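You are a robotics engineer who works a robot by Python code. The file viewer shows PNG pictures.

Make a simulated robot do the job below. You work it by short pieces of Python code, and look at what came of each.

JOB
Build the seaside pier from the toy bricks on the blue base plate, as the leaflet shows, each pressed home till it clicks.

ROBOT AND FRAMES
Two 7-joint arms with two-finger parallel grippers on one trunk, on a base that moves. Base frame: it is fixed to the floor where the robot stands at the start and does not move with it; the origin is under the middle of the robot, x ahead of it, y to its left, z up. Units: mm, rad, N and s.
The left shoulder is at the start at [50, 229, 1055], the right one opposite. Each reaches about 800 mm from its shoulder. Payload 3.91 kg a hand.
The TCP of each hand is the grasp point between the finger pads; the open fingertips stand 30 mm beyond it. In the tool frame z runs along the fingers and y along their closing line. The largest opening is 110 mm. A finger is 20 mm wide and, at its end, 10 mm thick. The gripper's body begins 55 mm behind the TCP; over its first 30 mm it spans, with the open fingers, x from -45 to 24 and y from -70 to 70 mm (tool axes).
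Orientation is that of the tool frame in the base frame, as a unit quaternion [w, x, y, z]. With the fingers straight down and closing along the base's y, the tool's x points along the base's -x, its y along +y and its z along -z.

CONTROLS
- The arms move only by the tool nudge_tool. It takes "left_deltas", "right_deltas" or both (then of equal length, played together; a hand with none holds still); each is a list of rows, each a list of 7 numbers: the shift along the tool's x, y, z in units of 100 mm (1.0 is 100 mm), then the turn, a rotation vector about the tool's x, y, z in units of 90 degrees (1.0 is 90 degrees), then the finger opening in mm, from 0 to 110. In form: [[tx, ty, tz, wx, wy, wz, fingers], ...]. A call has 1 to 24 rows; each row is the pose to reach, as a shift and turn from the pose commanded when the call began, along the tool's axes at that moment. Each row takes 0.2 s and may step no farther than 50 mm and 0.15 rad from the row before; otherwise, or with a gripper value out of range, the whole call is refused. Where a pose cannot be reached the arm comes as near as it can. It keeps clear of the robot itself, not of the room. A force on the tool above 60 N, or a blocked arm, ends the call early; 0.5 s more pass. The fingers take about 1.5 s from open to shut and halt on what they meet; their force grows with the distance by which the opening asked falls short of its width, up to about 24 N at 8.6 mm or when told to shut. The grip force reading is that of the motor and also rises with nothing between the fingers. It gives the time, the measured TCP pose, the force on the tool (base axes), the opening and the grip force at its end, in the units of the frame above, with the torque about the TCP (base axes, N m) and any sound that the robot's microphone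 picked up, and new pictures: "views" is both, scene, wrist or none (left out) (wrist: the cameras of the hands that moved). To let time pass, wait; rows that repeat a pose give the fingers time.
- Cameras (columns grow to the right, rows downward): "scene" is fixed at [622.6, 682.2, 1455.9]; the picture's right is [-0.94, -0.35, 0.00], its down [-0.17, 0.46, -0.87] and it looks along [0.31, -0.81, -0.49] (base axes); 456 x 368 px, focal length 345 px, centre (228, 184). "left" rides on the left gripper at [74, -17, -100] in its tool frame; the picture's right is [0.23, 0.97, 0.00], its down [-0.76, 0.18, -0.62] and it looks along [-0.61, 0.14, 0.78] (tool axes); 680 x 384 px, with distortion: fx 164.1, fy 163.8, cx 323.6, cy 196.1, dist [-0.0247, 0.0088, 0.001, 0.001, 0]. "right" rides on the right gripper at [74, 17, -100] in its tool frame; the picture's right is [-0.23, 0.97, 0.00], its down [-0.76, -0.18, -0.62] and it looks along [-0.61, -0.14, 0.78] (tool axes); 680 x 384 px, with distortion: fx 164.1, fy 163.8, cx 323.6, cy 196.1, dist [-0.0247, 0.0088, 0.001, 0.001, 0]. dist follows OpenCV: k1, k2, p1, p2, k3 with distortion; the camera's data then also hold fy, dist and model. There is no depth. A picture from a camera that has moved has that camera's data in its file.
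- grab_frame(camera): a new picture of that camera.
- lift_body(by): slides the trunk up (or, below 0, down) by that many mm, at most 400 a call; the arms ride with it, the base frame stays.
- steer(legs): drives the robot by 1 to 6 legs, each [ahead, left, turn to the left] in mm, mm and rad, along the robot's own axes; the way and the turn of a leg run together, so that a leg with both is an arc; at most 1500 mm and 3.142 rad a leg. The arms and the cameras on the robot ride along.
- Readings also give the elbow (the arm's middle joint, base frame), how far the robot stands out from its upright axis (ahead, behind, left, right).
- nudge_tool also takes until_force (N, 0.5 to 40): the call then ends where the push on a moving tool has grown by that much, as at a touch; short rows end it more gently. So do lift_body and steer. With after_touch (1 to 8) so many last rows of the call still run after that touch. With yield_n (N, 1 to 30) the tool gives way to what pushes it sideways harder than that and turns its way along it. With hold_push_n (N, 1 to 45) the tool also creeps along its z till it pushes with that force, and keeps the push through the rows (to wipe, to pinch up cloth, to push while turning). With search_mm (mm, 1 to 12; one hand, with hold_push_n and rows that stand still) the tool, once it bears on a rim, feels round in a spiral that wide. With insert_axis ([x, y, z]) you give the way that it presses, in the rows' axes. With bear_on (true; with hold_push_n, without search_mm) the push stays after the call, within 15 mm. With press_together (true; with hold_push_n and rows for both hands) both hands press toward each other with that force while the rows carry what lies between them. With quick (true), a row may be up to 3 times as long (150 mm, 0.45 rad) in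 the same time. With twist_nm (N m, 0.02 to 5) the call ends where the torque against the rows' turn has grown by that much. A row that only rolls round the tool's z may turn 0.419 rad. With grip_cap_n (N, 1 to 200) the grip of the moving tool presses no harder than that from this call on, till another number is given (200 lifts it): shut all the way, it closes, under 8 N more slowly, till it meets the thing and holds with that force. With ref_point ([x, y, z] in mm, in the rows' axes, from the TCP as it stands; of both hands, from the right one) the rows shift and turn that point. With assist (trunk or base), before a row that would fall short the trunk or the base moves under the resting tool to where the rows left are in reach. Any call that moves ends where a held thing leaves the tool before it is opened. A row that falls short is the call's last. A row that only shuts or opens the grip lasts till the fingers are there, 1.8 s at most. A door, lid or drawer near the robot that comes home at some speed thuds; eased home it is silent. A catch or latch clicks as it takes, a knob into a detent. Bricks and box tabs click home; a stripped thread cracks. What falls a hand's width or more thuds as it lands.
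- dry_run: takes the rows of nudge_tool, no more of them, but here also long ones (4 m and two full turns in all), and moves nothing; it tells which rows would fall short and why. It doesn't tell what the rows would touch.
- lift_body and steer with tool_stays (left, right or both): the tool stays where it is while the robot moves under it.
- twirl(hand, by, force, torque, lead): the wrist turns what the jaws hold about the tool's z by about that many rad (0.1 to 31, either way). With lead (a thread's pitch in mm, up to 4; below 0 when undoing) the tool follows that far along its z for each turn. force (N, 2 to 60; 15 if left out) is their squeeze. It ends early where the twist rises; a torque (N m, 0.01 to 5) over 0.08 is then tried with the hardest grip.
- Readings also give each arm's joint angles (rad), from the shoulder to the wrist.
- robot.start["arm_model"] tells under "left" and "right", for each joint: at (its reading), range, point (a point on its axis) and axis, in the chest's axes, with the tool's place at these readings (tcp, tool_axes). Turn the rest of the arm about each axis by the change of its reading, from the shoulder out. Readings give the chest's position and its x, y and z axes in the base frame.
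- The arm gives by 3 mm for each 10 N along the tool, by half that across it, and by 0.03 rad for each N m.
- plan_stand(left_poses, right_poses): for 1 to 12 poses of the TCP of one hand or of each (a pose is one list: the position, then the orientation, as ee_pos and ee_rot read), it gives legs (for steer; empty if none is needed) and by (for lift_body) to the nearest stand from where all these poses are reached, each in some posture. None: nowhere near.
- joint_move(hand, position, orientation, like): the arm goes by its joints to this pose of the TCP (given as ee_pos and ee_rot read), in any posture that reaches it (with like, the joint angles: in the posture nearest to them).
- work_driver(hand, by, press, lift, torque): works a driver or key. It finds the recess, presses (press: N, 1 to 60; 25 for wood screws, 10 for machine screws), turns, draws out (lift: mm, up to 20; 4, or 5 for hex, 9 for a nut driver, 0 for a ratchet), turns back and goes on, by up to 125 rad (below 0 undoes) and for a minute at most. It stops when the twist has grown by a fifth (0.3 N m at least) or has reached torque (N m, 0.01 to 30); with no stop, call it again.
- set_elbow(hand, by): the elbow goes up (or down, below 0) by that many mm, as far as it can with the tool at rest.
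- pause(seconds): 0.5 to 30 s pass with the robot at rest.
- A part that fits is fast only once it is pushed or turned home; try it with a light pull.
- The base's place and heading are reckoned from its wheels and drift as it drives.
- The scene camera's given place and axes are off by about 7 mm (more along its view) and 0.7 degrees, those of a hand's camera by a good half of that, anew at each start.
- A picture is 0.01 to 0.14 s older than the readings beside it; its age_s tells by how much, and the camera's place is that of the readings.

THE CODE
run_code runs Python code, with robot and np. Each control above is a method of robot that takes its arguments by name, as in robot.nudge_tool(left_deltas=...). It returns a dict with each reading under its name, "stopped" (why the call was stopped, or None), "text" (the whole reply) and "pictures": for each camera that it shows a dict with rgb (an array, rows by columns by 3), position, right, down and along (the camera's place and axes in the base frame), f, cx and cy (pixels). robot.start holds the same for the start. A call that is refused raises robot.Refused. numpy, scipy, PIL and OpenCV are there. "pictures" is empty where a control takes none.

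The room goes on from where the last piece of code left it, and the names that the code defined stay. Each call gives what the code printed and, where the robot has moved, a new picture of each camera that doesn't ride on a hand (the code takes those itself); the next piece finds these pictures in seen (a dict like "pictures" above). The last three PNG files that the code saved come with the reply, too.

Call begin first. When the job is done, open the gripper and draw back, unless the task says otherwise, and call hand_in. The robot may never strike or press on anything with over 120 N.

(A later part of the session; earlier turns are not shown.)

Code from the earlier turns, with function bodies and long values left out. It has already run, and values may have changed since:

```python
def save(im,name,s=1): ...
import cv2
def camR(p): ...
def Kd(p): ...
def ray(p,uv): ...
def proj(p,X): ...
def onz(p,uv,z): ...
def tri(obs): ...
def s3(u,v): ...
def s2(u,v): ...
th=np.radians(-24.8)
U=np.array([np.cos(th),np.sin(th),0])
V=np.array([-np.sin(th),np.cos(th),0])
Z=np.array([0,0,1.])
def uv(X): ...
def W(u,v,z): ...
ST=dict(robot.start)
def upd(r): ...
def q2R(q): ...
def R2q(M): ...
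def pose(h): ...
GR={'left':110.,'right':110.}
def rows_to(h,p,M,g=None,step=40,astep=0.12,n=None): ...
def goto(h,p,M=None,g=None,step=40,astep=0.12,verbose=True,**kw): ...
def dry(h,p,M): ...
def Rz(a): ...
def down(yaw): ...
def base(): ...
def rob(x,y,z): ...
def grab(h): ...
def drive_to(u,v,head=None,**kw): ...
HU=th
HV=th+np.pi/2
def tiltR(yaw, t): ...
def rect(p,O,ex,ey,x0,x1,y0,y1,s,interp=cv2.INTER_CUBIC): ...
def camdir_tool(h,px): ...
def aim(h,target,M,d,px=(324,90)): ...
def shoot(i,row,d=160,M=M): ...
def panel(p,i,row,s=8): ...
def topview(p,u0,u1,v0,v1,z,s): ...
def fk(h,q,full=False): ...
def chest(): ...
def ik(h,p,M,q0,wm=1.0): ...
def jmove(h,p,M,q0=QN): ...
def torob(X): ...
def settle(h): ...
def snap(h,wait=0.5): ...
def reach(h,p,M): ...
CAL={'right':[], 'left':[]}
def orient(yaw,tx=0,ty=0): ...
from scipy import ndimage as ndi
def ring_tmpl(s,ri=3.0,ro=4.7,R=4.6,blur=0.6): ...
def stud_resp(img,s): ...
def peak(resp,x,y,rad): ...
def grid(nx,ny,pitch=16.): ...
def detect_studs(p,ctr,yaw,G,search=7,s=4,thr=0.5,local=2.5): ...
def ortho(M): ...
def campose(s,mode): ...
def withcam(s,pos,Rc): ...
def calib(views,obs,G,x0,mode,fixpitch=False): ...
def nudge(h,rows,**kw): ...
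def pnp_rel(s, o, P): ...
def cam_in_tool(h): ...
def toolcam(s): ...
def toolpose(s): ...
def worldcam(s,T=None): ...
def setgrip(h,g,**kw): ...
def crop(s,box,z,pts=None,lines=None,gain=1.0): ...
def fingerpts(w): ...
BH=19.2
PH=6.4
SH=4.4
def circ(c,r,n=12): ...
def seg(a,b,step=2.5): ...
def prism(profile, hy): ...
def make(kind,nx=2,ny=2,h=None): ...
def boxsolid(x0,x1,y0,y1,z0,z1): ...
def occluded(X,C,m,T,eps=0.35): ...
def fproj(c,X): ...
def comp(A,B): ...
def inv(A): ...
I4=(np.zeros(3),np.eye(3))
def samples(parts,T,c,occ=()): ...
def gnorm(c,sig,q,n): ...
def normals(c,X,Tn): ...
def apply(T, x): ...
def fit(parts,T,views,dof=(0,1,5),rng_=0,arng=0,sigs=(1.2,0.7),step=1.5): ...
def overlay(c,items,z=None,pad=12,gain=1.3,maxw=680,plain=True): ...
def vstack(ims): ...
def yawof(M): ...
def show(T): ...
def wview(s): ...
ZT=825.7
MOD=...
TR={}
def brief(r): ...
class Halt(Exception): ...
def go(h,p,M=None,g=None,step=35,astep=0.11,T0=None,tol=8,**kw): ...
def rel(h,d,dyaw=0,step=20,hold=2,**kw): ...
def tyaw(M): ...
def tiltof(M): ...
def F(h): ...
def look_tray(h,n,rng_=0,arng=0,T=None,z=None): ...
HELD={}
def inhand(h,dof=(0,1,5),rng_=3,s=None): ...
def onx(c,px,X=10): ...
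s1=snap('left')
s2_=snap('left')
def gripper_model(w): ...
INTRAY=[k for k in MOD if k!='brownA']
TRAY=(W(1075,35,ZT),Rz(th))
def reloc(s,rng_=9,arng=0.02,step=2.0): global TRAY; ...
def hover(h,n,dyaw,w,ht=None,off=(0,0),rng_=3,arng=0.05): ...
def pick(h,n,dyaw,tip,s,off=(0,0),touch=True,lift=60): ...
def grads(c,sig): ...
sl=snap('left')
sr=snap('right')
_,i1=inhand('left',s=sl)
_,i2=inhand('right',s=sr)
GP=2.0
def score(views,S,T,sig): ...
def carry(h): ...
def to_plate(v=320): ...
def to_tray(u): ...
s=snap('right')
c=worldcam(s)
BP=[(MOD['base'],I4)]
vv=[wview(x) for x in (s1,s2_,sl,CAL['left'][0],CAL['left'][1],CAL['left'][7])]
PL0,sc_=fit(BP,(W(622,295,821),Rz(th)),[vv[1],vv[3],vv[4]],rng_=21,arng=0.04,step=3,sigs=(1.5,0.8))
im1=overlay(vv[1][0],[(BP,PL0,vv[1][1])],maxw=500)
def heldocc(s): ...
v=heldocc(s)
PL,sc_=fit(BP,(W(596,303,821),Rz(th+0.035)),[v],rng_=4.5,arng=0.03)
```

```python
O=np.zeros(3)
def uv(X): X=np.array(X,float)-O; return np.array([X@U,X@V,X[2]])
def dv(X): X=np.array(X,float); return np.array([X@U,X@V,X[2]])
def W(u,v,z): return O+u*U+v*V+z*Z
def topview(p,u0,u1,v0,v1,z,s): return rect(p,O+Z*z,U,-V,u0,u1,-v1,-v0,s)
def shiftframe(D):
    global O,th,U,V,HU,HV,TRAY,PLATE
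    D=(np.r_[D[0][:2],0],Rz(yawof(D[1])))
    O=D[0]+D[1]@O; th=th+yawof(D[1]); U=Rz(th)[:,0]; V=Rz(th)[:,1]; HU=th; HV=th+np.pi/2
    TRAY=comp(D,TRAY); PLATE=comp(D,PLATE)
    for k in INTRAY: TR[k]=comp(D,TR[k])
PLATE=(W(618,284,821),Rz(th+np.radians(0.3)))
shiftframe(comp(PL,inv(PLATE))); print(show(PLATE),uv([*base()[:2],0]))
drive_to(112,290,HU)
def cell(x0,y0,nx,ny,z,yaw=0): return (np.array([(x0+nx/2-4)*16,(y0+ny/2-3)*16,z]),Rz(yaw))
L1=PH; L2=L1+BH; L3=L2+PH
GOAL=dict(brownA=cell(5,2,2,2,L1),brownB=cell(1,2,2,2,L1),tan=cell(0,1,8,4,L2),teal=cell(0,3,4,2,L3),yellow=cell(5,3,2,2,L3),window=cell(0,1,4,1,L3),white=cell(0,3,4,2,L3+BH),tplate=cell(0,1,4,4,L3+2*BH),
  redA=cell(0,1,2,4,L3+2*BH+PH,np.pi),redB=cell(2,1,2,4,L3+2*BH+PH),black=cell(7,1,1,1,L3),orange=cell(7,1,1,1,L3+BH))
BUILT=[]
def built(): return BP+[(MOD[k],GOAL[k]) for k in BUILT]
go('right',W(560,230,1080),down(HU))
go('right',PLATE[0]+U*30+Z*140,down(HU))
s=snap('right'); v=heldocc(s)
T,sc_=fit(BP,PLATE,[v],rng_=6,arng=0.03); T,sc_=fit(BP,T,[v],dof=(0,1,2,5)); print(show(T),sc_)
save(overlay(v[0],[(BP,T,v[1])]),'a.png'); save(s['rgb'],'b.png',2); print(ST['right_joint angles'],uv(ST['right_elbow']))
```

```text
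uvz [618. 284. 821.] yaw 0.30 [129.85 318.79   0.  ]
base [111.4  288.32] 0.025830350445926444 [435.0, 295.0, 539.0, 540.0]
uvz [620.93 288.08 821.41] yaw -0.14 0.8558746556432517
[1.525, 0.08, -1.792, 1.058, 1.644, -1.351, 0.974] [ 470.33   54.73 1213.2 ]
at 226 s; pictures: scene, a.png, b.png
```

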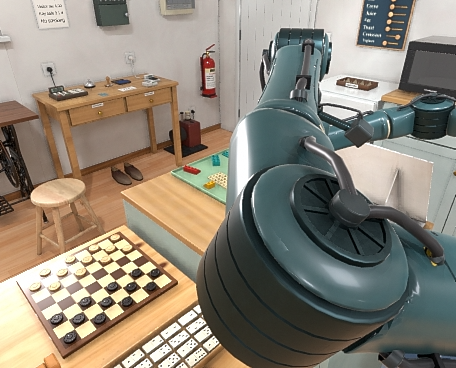

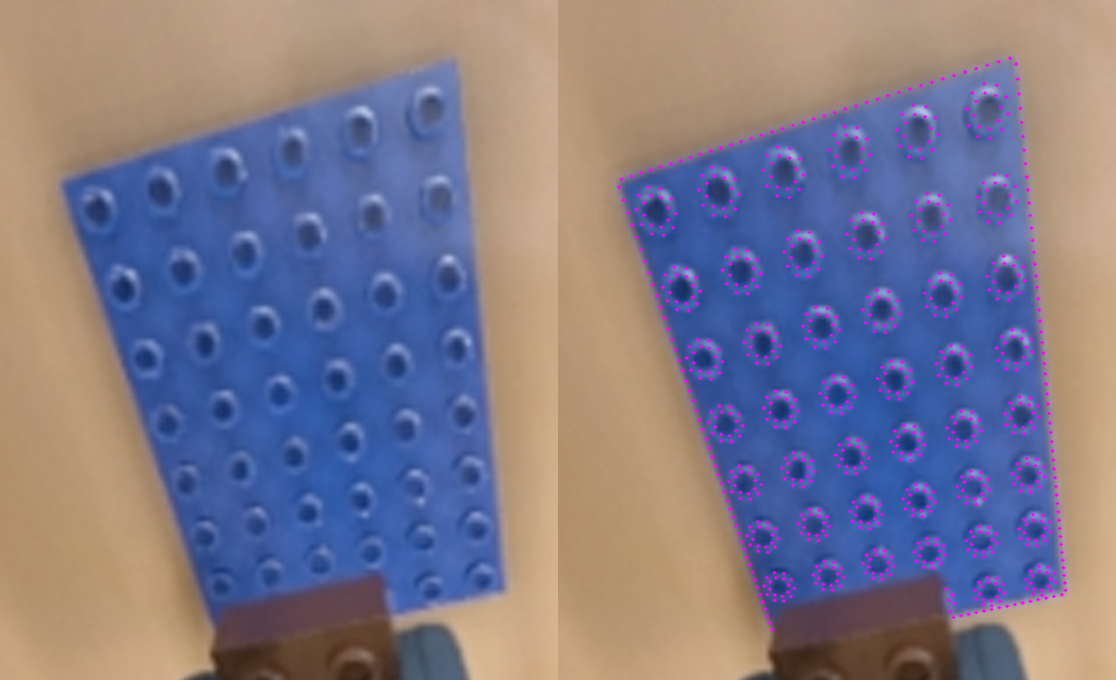

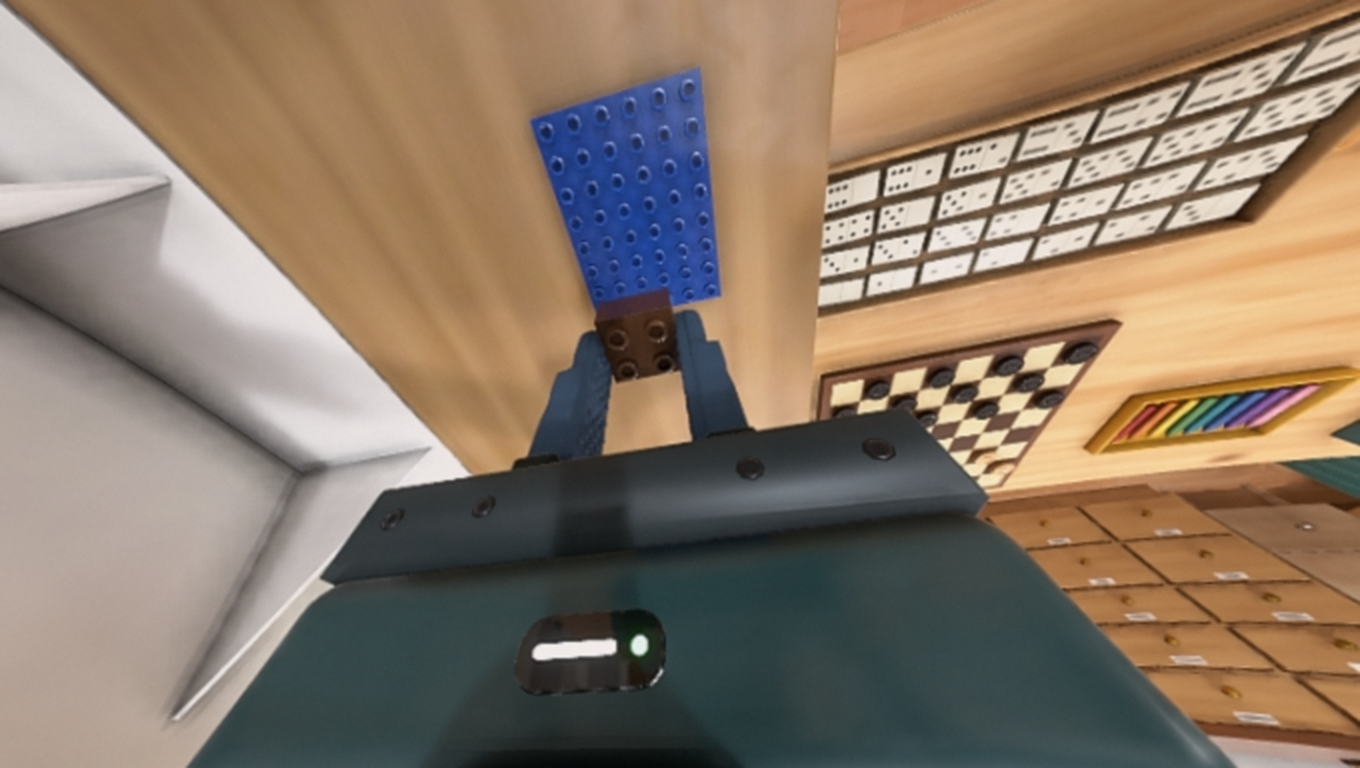

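```python
def symm(n):
    m=MOD[n]
    if m['kind']=='slope': return [0]
    if m['kind']=='round' or m['nx']==m['ny']: return [0,np.pi/2,np.pi,-np.pi/2]
    return [0,np.pi]
def goal_tool(h,PLm,yawpref=None):
    n,Th=HELD[h]; yawpref=tyaw(pose(h)[1]) if yawpref is None else yawpref; c=[]
    for a_ in symm(n):
        Tg=comp(comp(comp(PLm,GOAL[n]),(np.zeros(3),Rz(a_))),inv(Th)); c.append((abs((tyaw(Tg[1])-yawpref+np.pi)%(2*np.pi)-np.pi),Tg))
    return min(c,key=lambda t:t[0])[1]
def look_plate(h,rng_=0,arng=0,s=None,dof=(0,1,2,5),img=True):
    global PLATE
    s=snap(h,0) if s is None else s; v=heldocc(s); B=built(); T=(np.r_[PLATE[0][:2],ZP],PLATE[1])
    T,sc_=fit(B,T,[v],rng_=rng_,arng=arng,sigs=(1.2,))
    T,sc_=fit(B,T,[v],dof=dof,sigs=(0.7,)); PLATE=T
    items=[(B,T,v[1])]; Tp=toolpose(s)
    if h in HELD: items.append(([(MOD[HELD[h][0]],I4)],comp(Tp,HELD[h][1]),v[1][:1]))
    print(' plate',show(T),round(sc_,2))
    return s,Tp,(overlay(v[0],items) if img else None)
ZP=821.4
def align(h,gap,rng_=0,arng=0,move=True,yawpref=None,tol=0.4):
    s,Tp,im=look_plate(h,rng_,arng); Tg=goal_tool(h,PLATE,yawpref); d=Tg[0]-Tp[0]
    dy=(tyaw(Tg[1])-tyaw(Tp[1])+np.pi)%(2*np.pi)-np.pi
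    print('  to goal: du dv dz',dv(d),'dyaw %.2f'%np.degrees(dy),'tilt',tiltof(Tp[1]),'F',F(h))
    if move:
        p=Tg[0]+Z*(SH+gap)
        if np.linalg.norm((p-Tp[0])[:2])>tol or abs((p-Tp[0])[2])>1 or abs(dy)>0.005 or np.abs(tiltof(Tp[1])-tiltof(Tg[1])).max()>0.25:
            go(h,p,Tg[1],T0=Tp,step=12)
    return im
PLATE=T
Th,_=inhand('right',dof=(0,1)); HELD['right']=('brownA',Th)
align('right',20); align('right',4); im=align('right',2); im=align('right',2,move=False); save(im,'a.png')
```

```text
in hand brownA [ 1.17  0.16 38.  ] rot [90.  0.  0.] 0.84 w 30.3
 plate uvz [620.93 288.09 821.41] yaw -0.13 0.88
  to goal: du dv dz [  4.47   2.84 -96.02] dyaw -0.07 tilt [-0.02  0.09] F [ 1.1 -0.6  0.6]
 plate uvz [621.77 289.18 822.3 ] yaw -0.21 0.91
  to goal: du dv dz [  2.04   0.97 -21.93] dyaw -0.27 tilt [ 0.28 -0.23] F [-0.7  0.1 -0.3]
 plate uvz [621.37 289.41 822.  ] yaw -0.19 0.95
  to goal: du dv dz [ 0.14  0.3  -8.06] dyaw -0.22 tilt [-0.06  0.04] F [-0.5 -0.2 -0.3]
 plate uvz [621.66 289.13 821.14] yaw -0.17 0.97
  to goal: du dv dz [-0.36 -0.71 -7.46] dyaw 0.24 tilt [-0.08  0.11] F [ 0.3 -0.1  0. ]
at 230 s; pictures: scene, a.png
```

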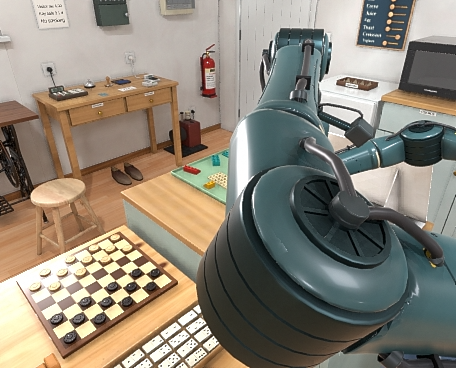

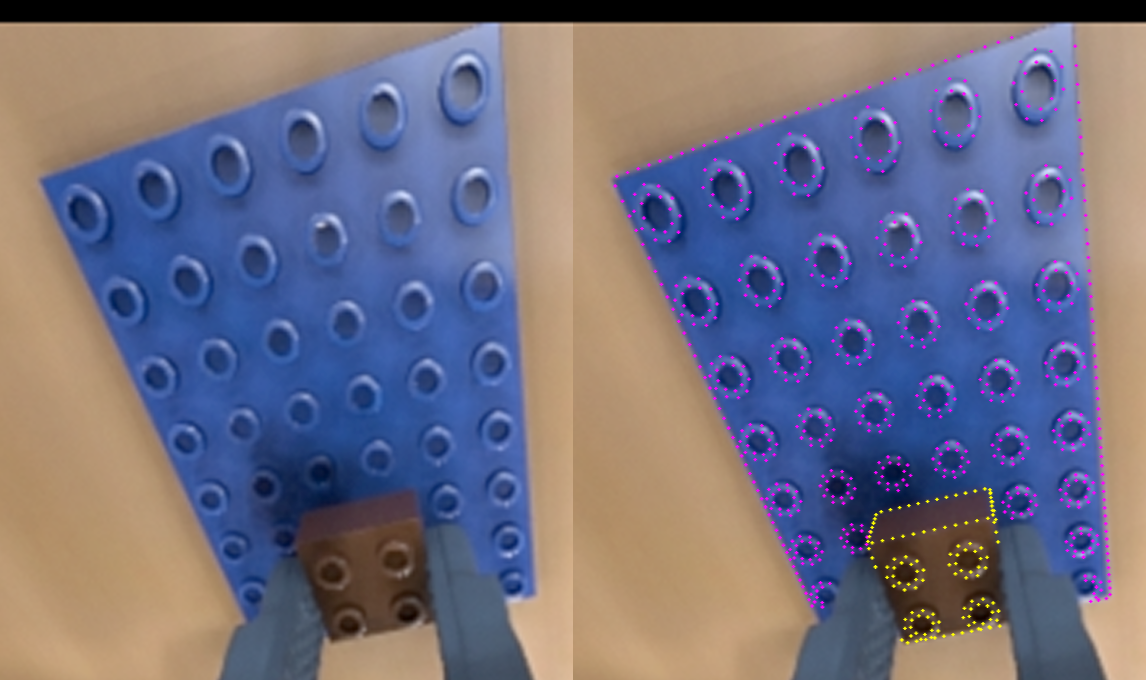

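```python
rel('right',-0.3*U-0.6*V)
r=rel('right',-Z*9,step=1,hold=0,until_force=3); print(F('right'),ST['right_torque'])
upd(robot.pause(seconds=0.5))
im=align('right',0,move=False); save(im,'a.png'); inhand('right',dof=(0,1));
```

```text
>> ["stopped in row 8 (right hand): the force on the tool changed by as much as was asked; the commanded pose now lies on the row's line, as far along as the tool got"]
[-0.3  0.2  0.9] [-0.01, 0.04, -0.02]
 plate uvz [622.06 288.91 821.28] yaw -0.19 1.0
  to goal: du dv dz [ 0.18  0.43 -3.84] dyaw 0.25 tilt [-0.06  0.1 ] F [-0.3  0.1  0.6]
 in hand brownA [ 1.17  0.26 38.  ] rot [90.  0.  0.] 0.6 w 30.3
at 233 s; pictures: scene, a.png
```

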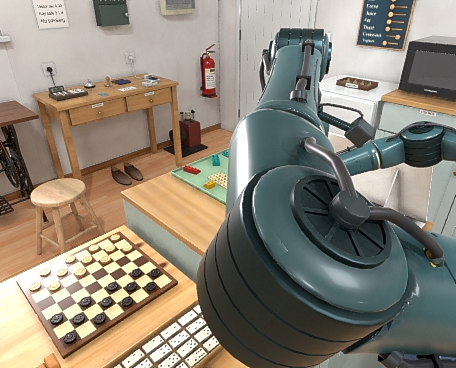

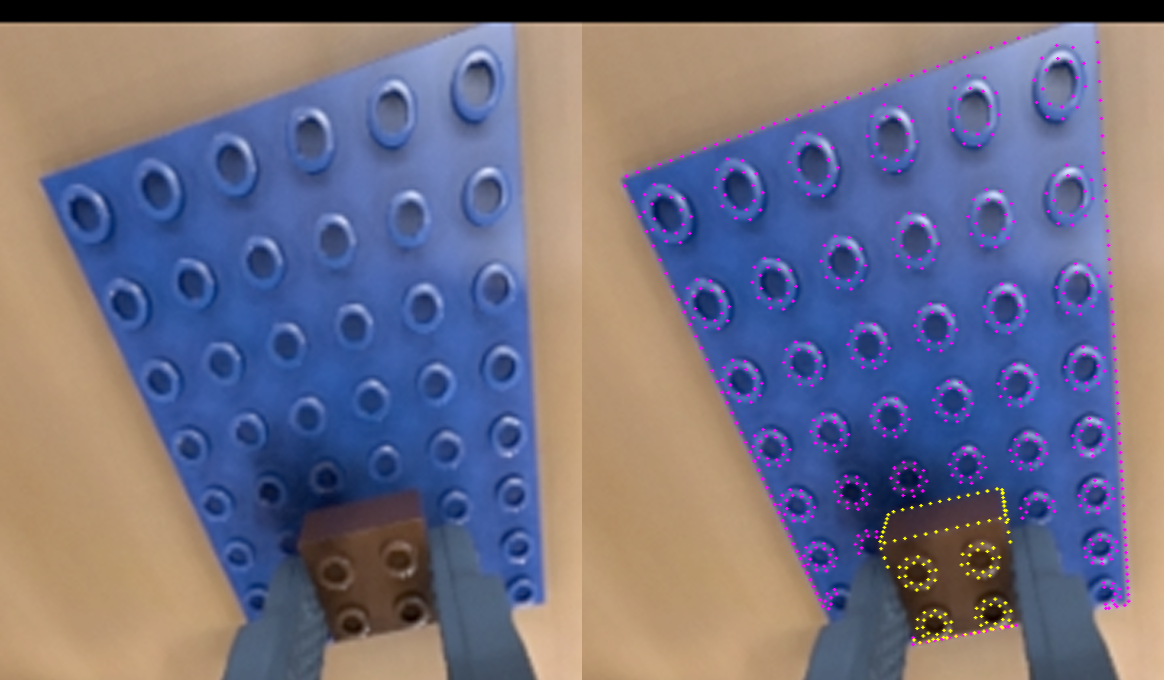

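```python
def still(h,n): return [[0,0,0,0,0,0,GR[h]]]*n
r=nudge('right',still('right',6),hold_push_n=20,search_mm=2); print(r['text'])
im=align('right',0,move=False); save(im,'a.png'); inhand('right',dof=(0,1));
```

```text
>> ['the right tool went since the first touch: [0.9, -0.2, -2.9]', 'heard: click', 'stopped in row 6 (right hand): it sank and bears again, or is held from two sides; the commanded pose is now the measured one']
time_s: 243.7
left_ee_pos: [646.6, 293.0, 1201.0]
left_ee_rot: [0.0, 0.192, 0.981, -0.001]
left_contact_force: [0.4, -0.2, -0.4]
left_mean force: [0.14, 0.09, 0.04]
left_torque: [0.01, 0.01, 0.06]
left_grip_width: 30.5
left_grasp_force: 24.3
left_joint angles: [2.173, 0.97, -1.765, 1.962, 2.0, -1.726, 0.998]
left_elbow: [576.0, 581.0, 1336.9]
right_ee_pos: [704.8, 13.9, 865.9]
right_ee_rot: [0.003, 0.191, 0.982, -0.002]
right_contact_force: [0.0, -0.5, 1.4]
right_mean force: [-0.17, -0.14, 8.24]
right_torque: [0.02, 0.0, 0.0]
right_grip_width: 30.3
right_grasp_force: 24.0
right_joint angles: [1.332, -0.019, -1.81, 0.822, 1.543, -1.234, 0.866]
right_elbow: [444.5, -100.1, 1156.7]
right joints allow a turn about the tool's z of: [2.094, -3.84]
the right tool went since the first touch: [0.9, -0.2, -2.9]
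trunk travel left (down, up): [-452.0, 51.0]
robot x, y, heading: [201.6, 222.1, -0.392]
stands out: [595.0, 295.0, 539.0, 295.0]
chest position: [199.8, 223.4, 1230.4]
chest axes: [[0.9231, -0.3845, 0.0003], [0.3845, 0.9231, 0.0], [-0.0003, 0.0002, 1.0]]
heard: click
stops so far: 2
stopped in row 6 (right hand): it sank and bears again, or is held from two sides; the commanded pose is now the measured one
 plate uvz [623.34 287.85 822.33] yaw 1.04 0.98
  to goal: du dv dz [-0.32 -0.23  0.61] dyaw 0.45 tilt [ 0.37 -0.18] F [ 0.  -0.5  1.4]
 in hand brownA [ 0.97  0.28 38.  ] rot [90.  0.  0.] 0.55 w 30.3
at 244 s; pictures: scene, a.png
```

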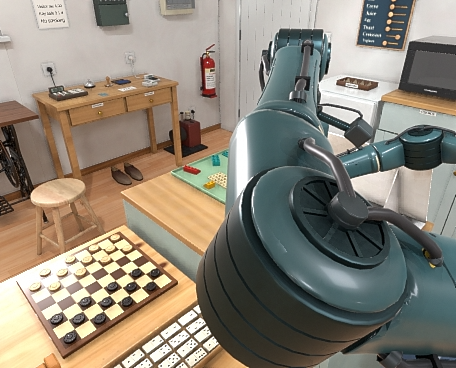

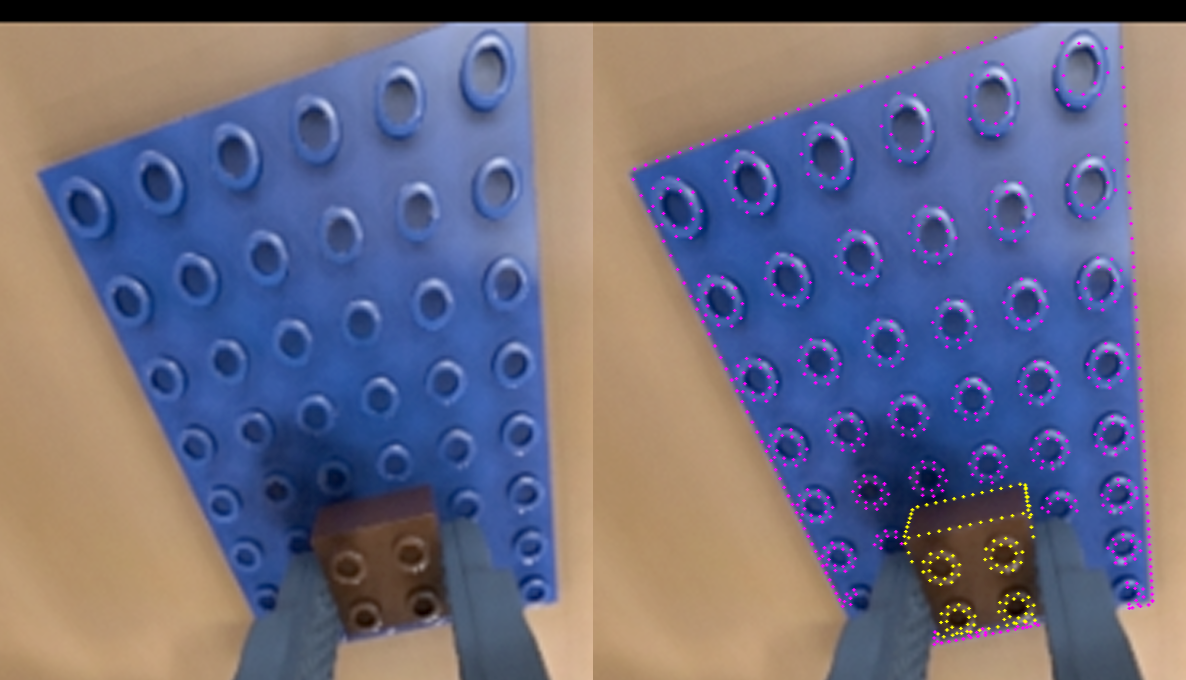

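```python
def release(h,w,lift=50):
    n=HELD[h][0]; setgrip(h,w); del HELD[h]; BUILT.append(n); rel(h,Z*lift,step=10)
release('right',42)
s,Tp,im=look_plate('right',1.5,0.01); save(im,'a.png')
go('right',W(560,200,1090),down(HU)); go('right',rob(390,-240,1200),down(HU))
go('left',W(560,380,1050),down(HU))
go('left',PLATE[0]-U*10+Z*140,down(HU))
Th,_=inhand('left',dof=(0,1)); HELD['left']=('brownB',(Th[0],down(np.pi).T))
align('left',20,3,0.02); align('left',4); im=align('left',2); im=align('left',2,move=False); save(im,'b.png')
```

```text
plate uvz [622.28 287.56 821.88] yaw 1.07 0.93
 in hand brownB [ 0.81  0.74 38.  ] rot [0.06 0.   0.  ] 0.78 w 30.5
 plate uvz [622.27 288.57 819.78] yaw 0.72 1.01
  to goal: du dv dz [-20.19  -0.88 -96.32] dyaw 1.05 tilt [ 0.11 -0.06] F [-0.2 -0.5 -1.1]
 plate uvz [622.43 288.51 819.79] yaw 0.88 0.94
  to goal: du dv dz [  0.64   1.55 -25.2 ] dyaw 0.17 tilt [ 0.19 -0.02] F [-0.2 -0.7  0.5]
 plate uvz [622.26 287.98 820.38] yaw 0.60 0.83
  to goal: du dv dz [ 0.43 -1.26 -8.44] dyaw 0.06 tilt [-0.29  0.3 ] F [-0.1 -0.3  0.4]
 plate uvz [622.23 288.61 819.91] yaw 0.81 0.88
  to goal: du dv dz [ 0.15  0.94 -6.6 ] dyaw 0.17 tilt [-0.03 -0.1 ] F [ 0.5 -1.3  0.5]
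at 257 s; pictures: scene, a.png, b.png
```

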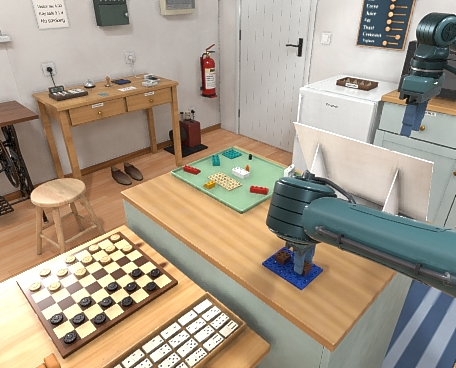

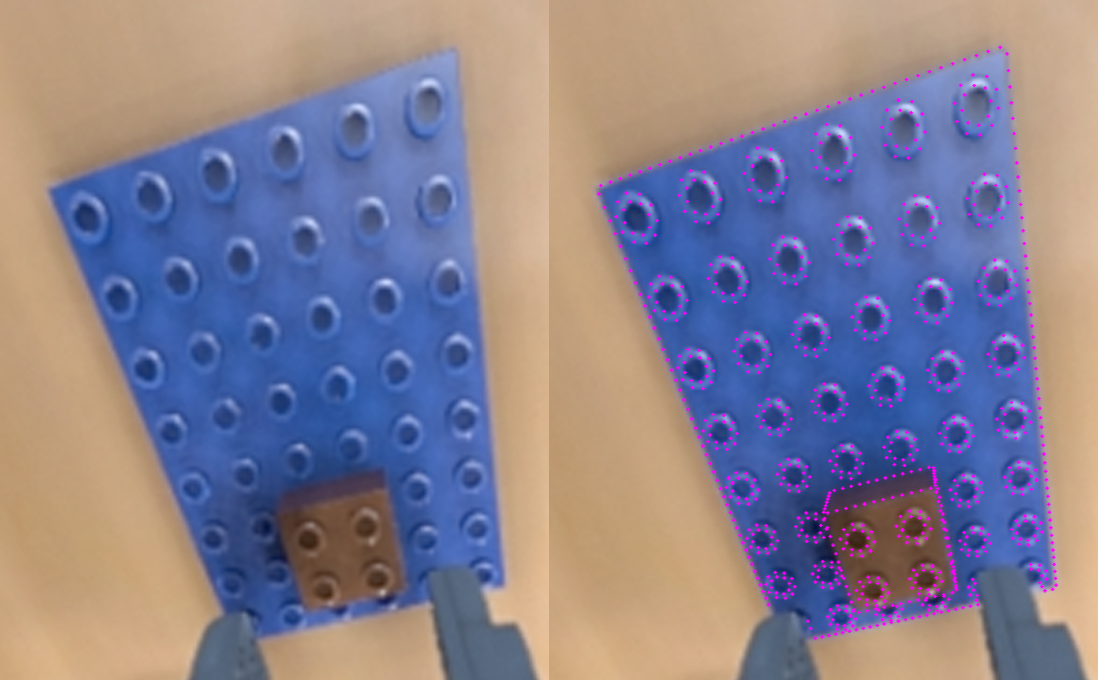

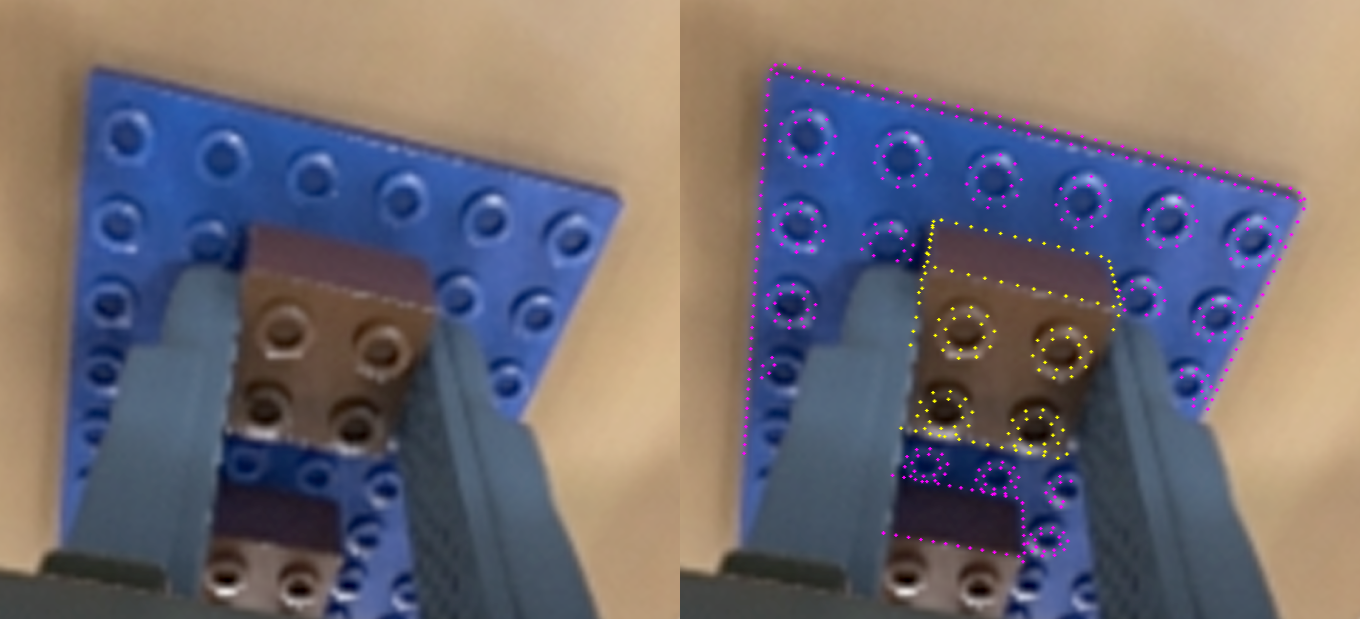

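```python
def touch(h,dist=9,f=3):
    r=rel(h,-Z*dist,step=1,hold=0,until_force=f)
    if not r['stopped']: raise Halt('no touch')
    upd(robot.pause(seconds=0.5))
def check_touch(h,zc=3.9):
    s,Tp,im=look_plate(h); n,Th=HELD[h]; d=goal_tool(h,PLATE)[0]-Tp[0]; print('  at touch',dv(d),'F',F(h),'tq',ST[h+'_torque'])
    c=cam_in_tool(h)[0]; mid=Th[0]+Th[1]@np.array([0,0,MOD[n]['h']*0.8]); r_=(mid-c)/(mid-c)[2]
    HELD[h]=(n,(Th[0]+r_*(-d[2]-zc),Th[1])); T2,_=inhand(h,dof=(0,1),s=s,rng_=0); HELD[h]=(n,T2)
    Tg=goal_tool(h,PLATE); d=Tg[0]-Tp[0]; dy=(tyaw(Tg[1])-tyaw(Tp[1])+np.pi)%(2*np.pi)-np.pi; print('  refined',dv(d),'dyaw %.2f'%np.degrees(dy),'tilt',tiltof(Tp[1]))
    return d,dy,im
rel('left',0.8*V)
touch('left'); d,dy,im=check_touch('left'); save(im,'a.png')
```

```text
>> ["stopped in row 7 (left hand): the force on the tool changed by as much as was asked; the commanded pose now lies on the row's line, as far along as the tool got"]
 plate uvz [622.24 288.38 819.63] yaw 0.94 0.88
  at touch [ 0.21  0.14 -3.66] F [ 0.1  0.7 -0.2] tq [0.03, -0.02, -0.03]
 in hand brownB [ 0.72  0.82 37.76] rot [-0.  0.  0.] 0.64 w 30.5
  refined [ 0.12  0.06 -3.9 ] dyaw 0.26 tilt [ 0.02 -0.1 ]
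at 260 s; pictures: scene, a.png
```

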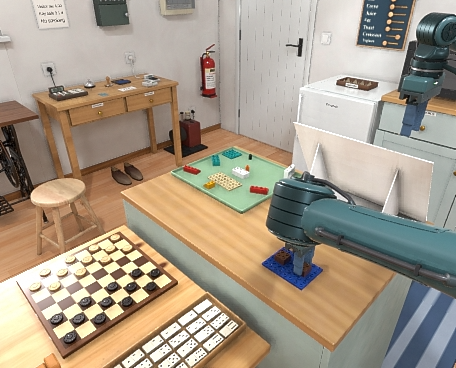

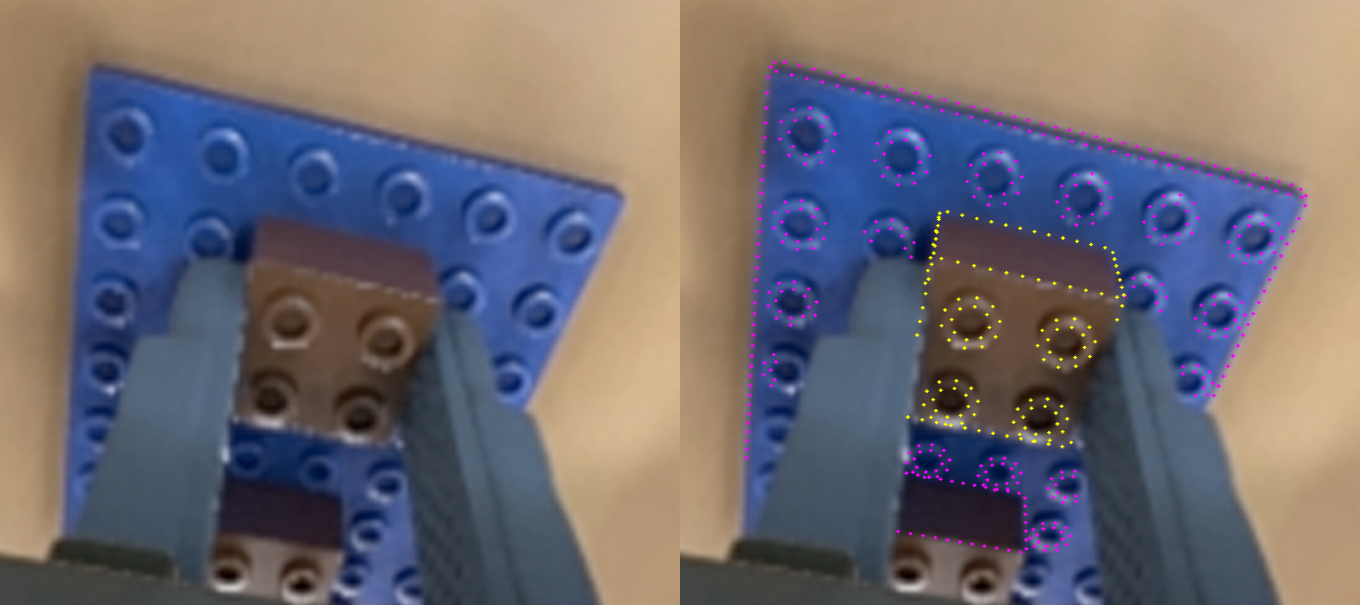

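```python
def press(h,f,rows=10,**kw):
    z0=pose(h)[0][2]; r=nudge(h,still(h,rows),hold_push_n=f,**kw)
    print('  pressed',f,'dz %.1f'%(pose(h)[0][2]-z0),'F',F(h),'mean',r.get(h+'_mean force'),'tq',ST[h+'_torque'],'w',ST[h+'_grip_width'])
    return 'click' in r['text'].split('heard:')[-1] if 'heard:' in r['text'] else False
ck=press('left',20); print(ck)
im=align('left',0,move=False); save(im,'a.png')
```

```text
>> ['heard: click']
  pressed 20 dz -1.5 F [-2.8  4.4 20.1] mean [-1.98, 4.53, 16.35] tq [0.19, 0.16, 0.04] w 30.5
True
 plate uvz [623.8  288.67 820.74] yaw 0.99 0.93
  to goal: du dv dz [ 0.06  0.16 -0.28] dyaw 0.26 tilt [0.12 0.01] F [-2.8  4.4 20.1]
at 262 s; pictures: scene, a.png
```

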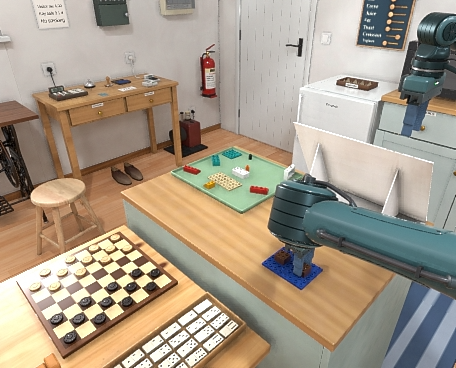

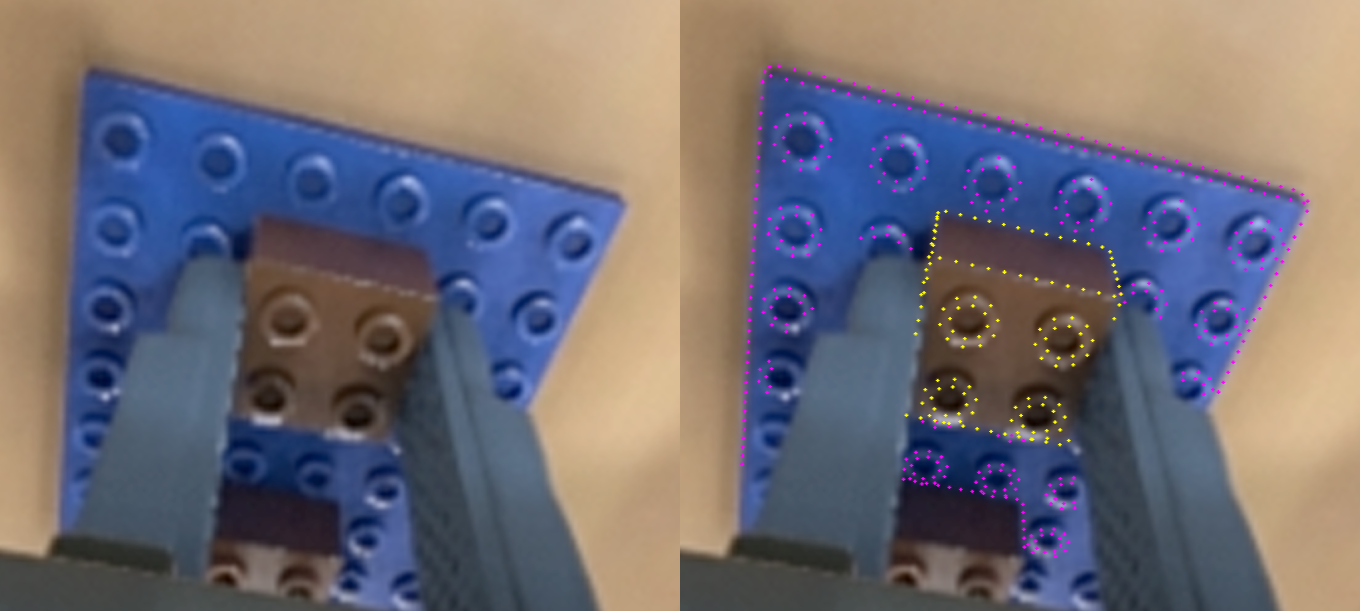

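```python
def unload(h):
    for i in range(5):
        f=F(h)[2]
        if f<3.0: break
        rel(h,Z*min(8,(f-1)*0.24),step=2)
    print('  unloaded',F(h))
unload('left'); release('left',42)
go('left',PLATE[0]+U*20+Z*130,down(HU))
s,Tp,im=look_plate('left',1.5,0.01); save(im,'a.png')
carry('left')
def to_plate(v=290):
    b=uv([*base()[:2],0]); drive_to(b[0],-620); drive_to(60,-620,HU); drive_to(60,v,HU)
def to_tray(u):
    b=uv([*base()[:2],0]); drive_to(60,b[1]); drive_to(60,-620,HV); drive_to(u,-620,HV); drive_to(u,-540,HV)
to_tray(1150)
go('right',W(1130,-60,1100),down(HV))
s=snap('right'); im=reloc(s,30,0.05,step=3.5); save(im,'b.png')
```

```text
unloaded [-0.3 -1.   2.8]
 plate uvz [622.01 287.85 821.14] yaw 0.81 0.89
base [ 51.96 291.53] 0.19771768898517356 [441.0, 295.0, 539.0, 538.0]
base [  67.16 -623.74] 90.20938730403749 [440.0, 295.0, 539.0, 537.0]
base [1158.4  -626.29] 90.20938730403749 [440.0, 295.0, 539.0, 538.0]
base [1146.19 -542.16] 89.98020418598517 [440.0, 295.0, 539.0, 538.0]
 reloc [15.57  5.51  0.  ] 0.69 1.06
at 300 s; pictures: scene, a.png, b.png
```

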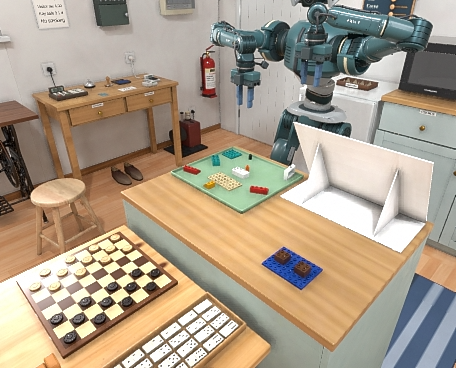

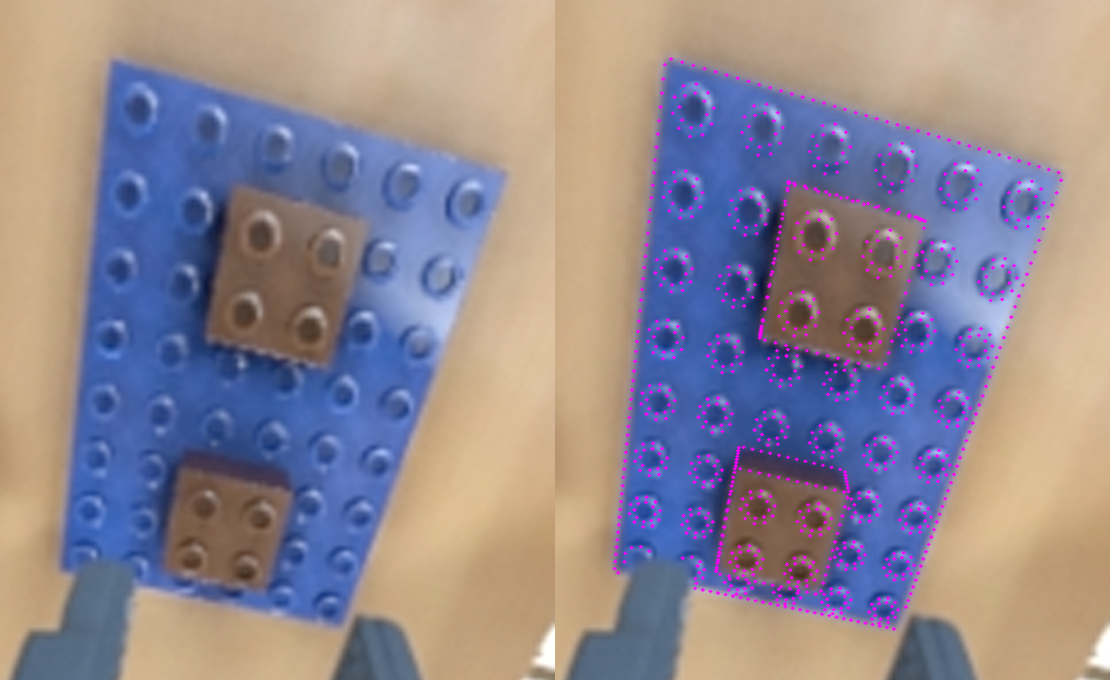

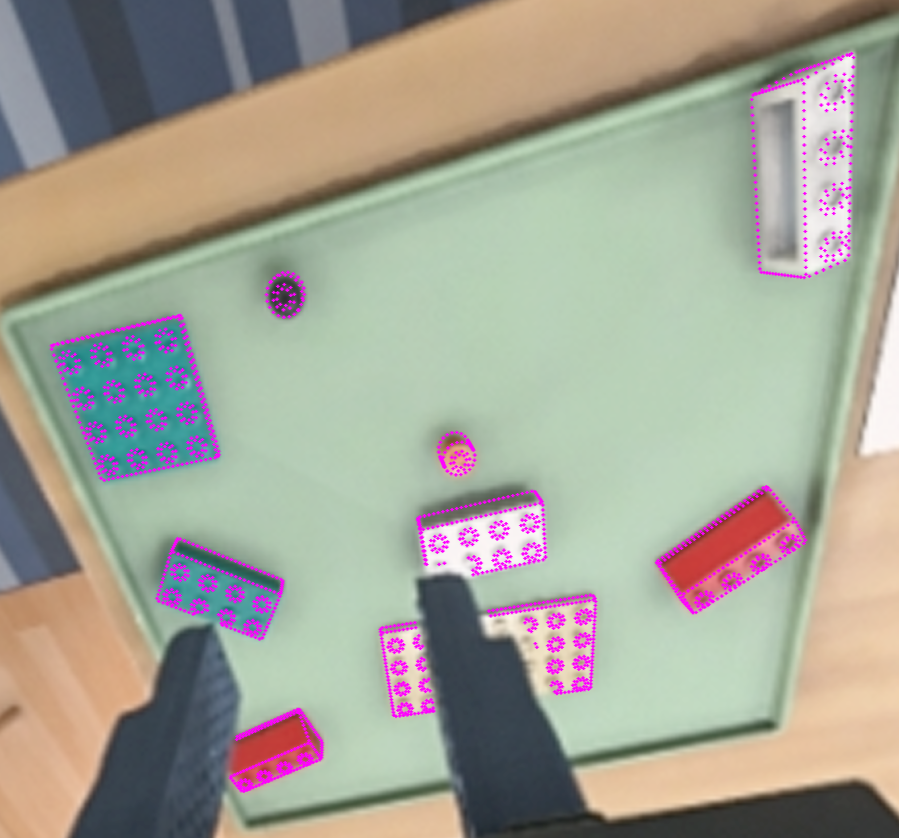

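```python
def anchor_tray():
    # move the table frame (and the plate) so that the tray keeps its place in it
    global TRAY
    keepT=TRAY; keep={k:TR[k] for k in INTRAY}
    shiftframe(comp(TRAY,inv((W(1070.5,33.8,ZT),Rz(th+np.radians(0.06))))))
    TRAY=keepT; TR.update(keep); print(' base now',uv([*base()[:2],0])[:2],np.round(np.degrees(base()[2]-th),1))
anchor_tray()
carry('right')
drive_to(1280,-540); drive_to(1280,-492,HV-np.radians(22))
go('left',W(1080,60,1100),down(HV-np.radians(45)))
s,T,im=hover('left','yellow',0,37,ht=75,rng_=7.5); sa=s
print(ST['left_joint angles']); save(im,'a.png'); save(s['rgb'],'b.png',2)
```

```text
base now [1133.76 -542.24] 89.3
base [1285.03 -535.93] 89.74619008785355 [438.0, 295.0, 540.0, 536.0]
base [1277.16 -494.16] 67.2289487392122 [438.0, 295.0, 538.0, 538.0]
 see yellow uvz [1073.05  170.87  825.7 ] yaw 0.28 1.33
[1.457, 0.902, -1.822, 1.045, 1.676, -1.241, -1.028]
at 310 s; pictures: scene, a.png, b.png
```

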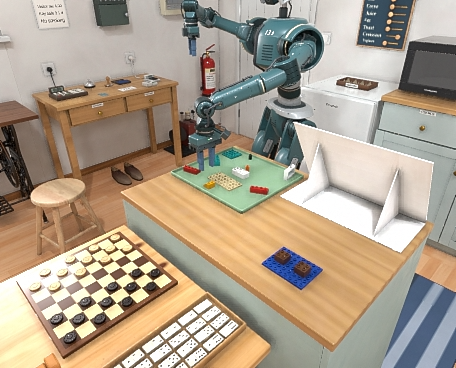

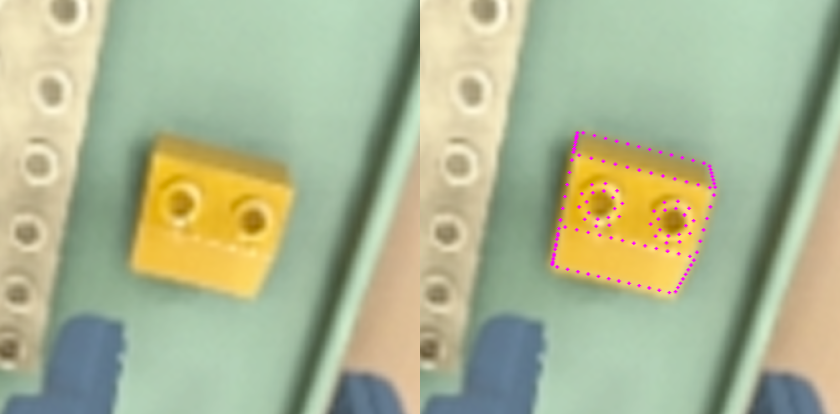

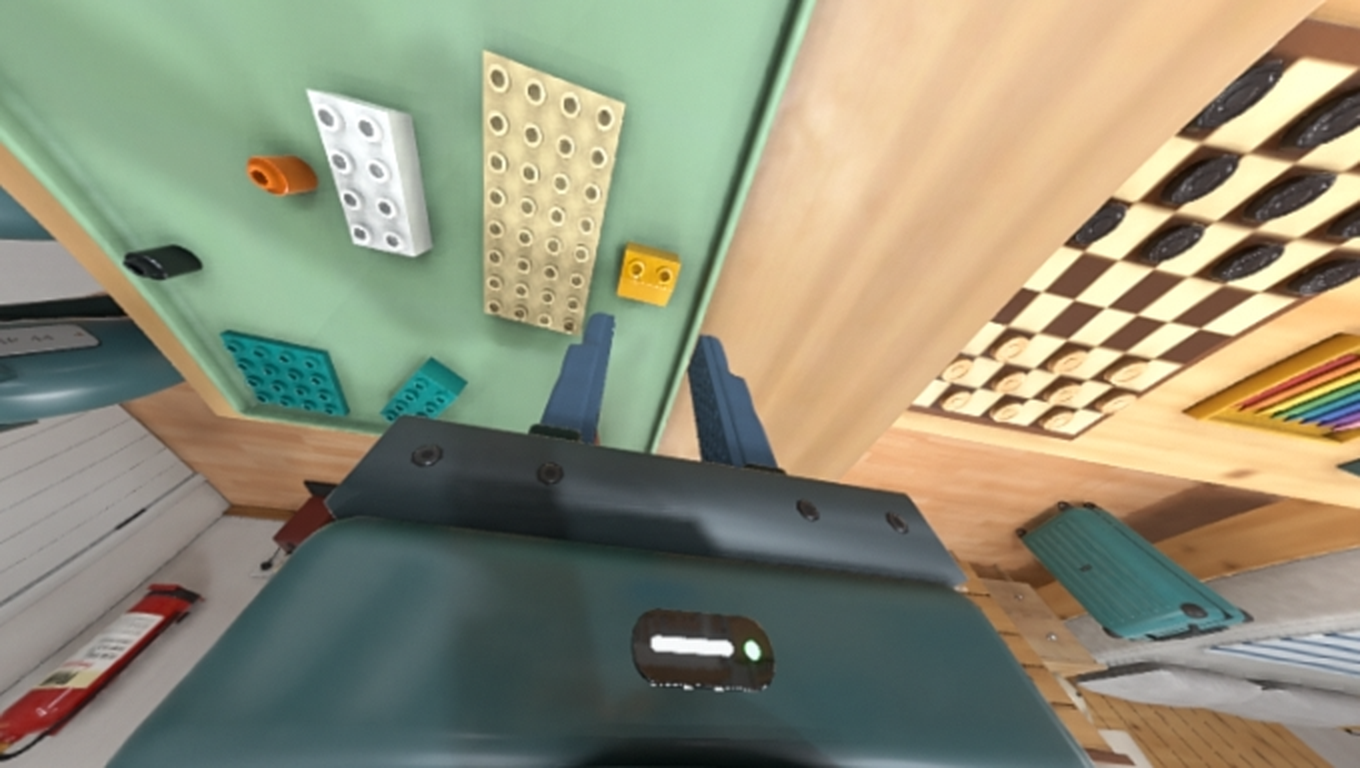

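```python
def gridview(c,u0,u1,v0,v1,z,s,st=10):
    im=topview(c,u0,u1,v0,v1,z,s).copy()
    for u_ in range(int(np.ceil(u0/st))*st,int(u1),st): cv2.line(im,(int((u_-u0)*s),0),(int((u_-u0)*s),12),(0,0,0),1); cv2.putText(im,str(u_),(int((u_-u0)*s),24),0,0.4,(0,0,0),1)
    for v_ in range(int(np.ceil(v0/st))*st,int(v1),st): cv2.line(im,(0,int((v1-v_)*s)),(im.shape[1],int((v1-v_)*s)),(60,60,60),1); cv2.putText(im,str(v_),(0,int((v1-v_)*s)-2),0,0.4,(0,0,0),1)
    return im
reloc(sa,7.5,0.01,1.5); anchor_tray()
print(show(TR['yellow']),show(TR['tan']))
c=worldcam(sa); print(uv(c['position']))
save(np.hstack([gridview(c,1030,1110,130,230,ZT,7),gridview(c,1030,1110,130,230,ZT+12,7)]),'a.png')
```

```text
reloc [-0.56 18.98  0.  ] 0.15 1.22
 base now [1280.73 -494.5 ] 67.1
uvz [1073.05  170.87  825.7 ] yaw 0.28 uvz [1064.13  107.09  825.7 ] yaw -2.82
[1012.27  155.71 1033.84]
at 310 s; pictures: a.png
```

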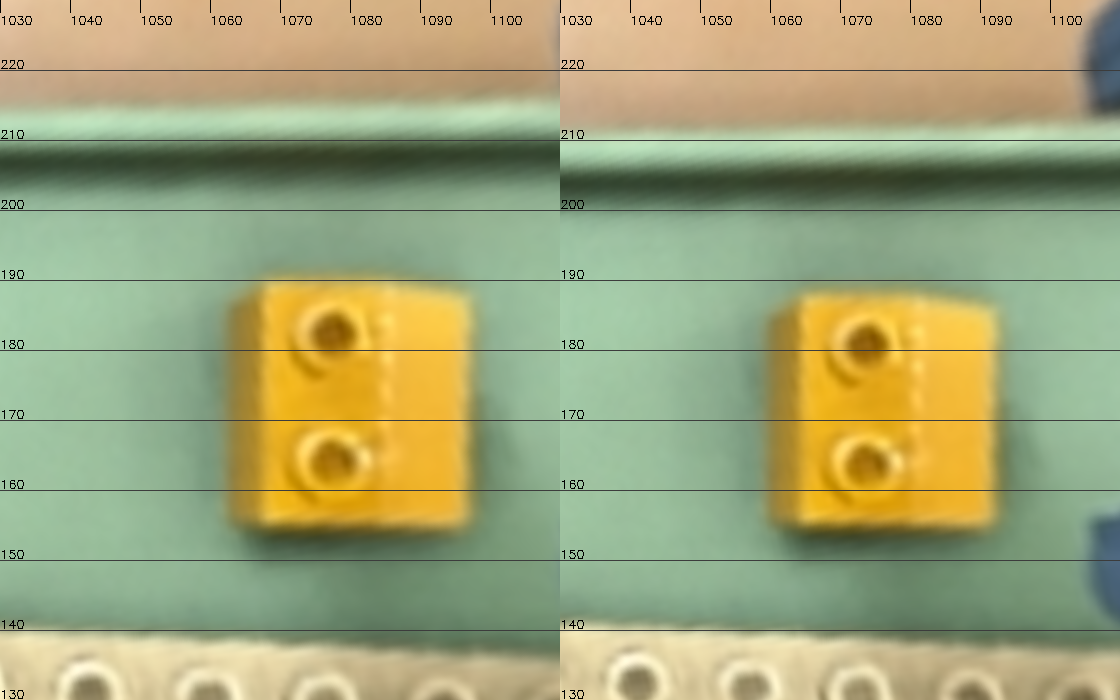

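```python
s,T,im=hover('left','yellow',0,37,ht=50,off=(-2,0),rng_=7.5)
ims=pick('left','yellow',0,7,s,off=(-2,0)); save(vstack(ims),'a.png')
```

```text
see yellow uvz [1079.42  171.38  825.7 ] yaw -0.08 1.3
 see yellow uvz [1078.69  170.83  825.7 ] yaw 0.15 1.13
  corr [ 8.96 23.07  0.  ] [ 0.04 -0.13]
 see yellow uvz [1080.24  171.98  825.7 ] yaw -0.25 1.19
  corr [10.71 22.45  0.  ] [0.4  0.23]
  >> ["stopped in row 5 (left hand): the force on the tool changed by as much as was asked; the commanded pose now lies on the row's line, as far along as the tool got"]
  floor at 825.3106489319225 [0.2 0.5 0. ]
  grip 30.9 24.1 [-0.7  1.1  0.6]
 in hand yellow [-1.18  1.46 37.  ] rot [177.39   0.     0.  ] 1.22 w 30.9
at 320 s; pictures: scene, a.png
```

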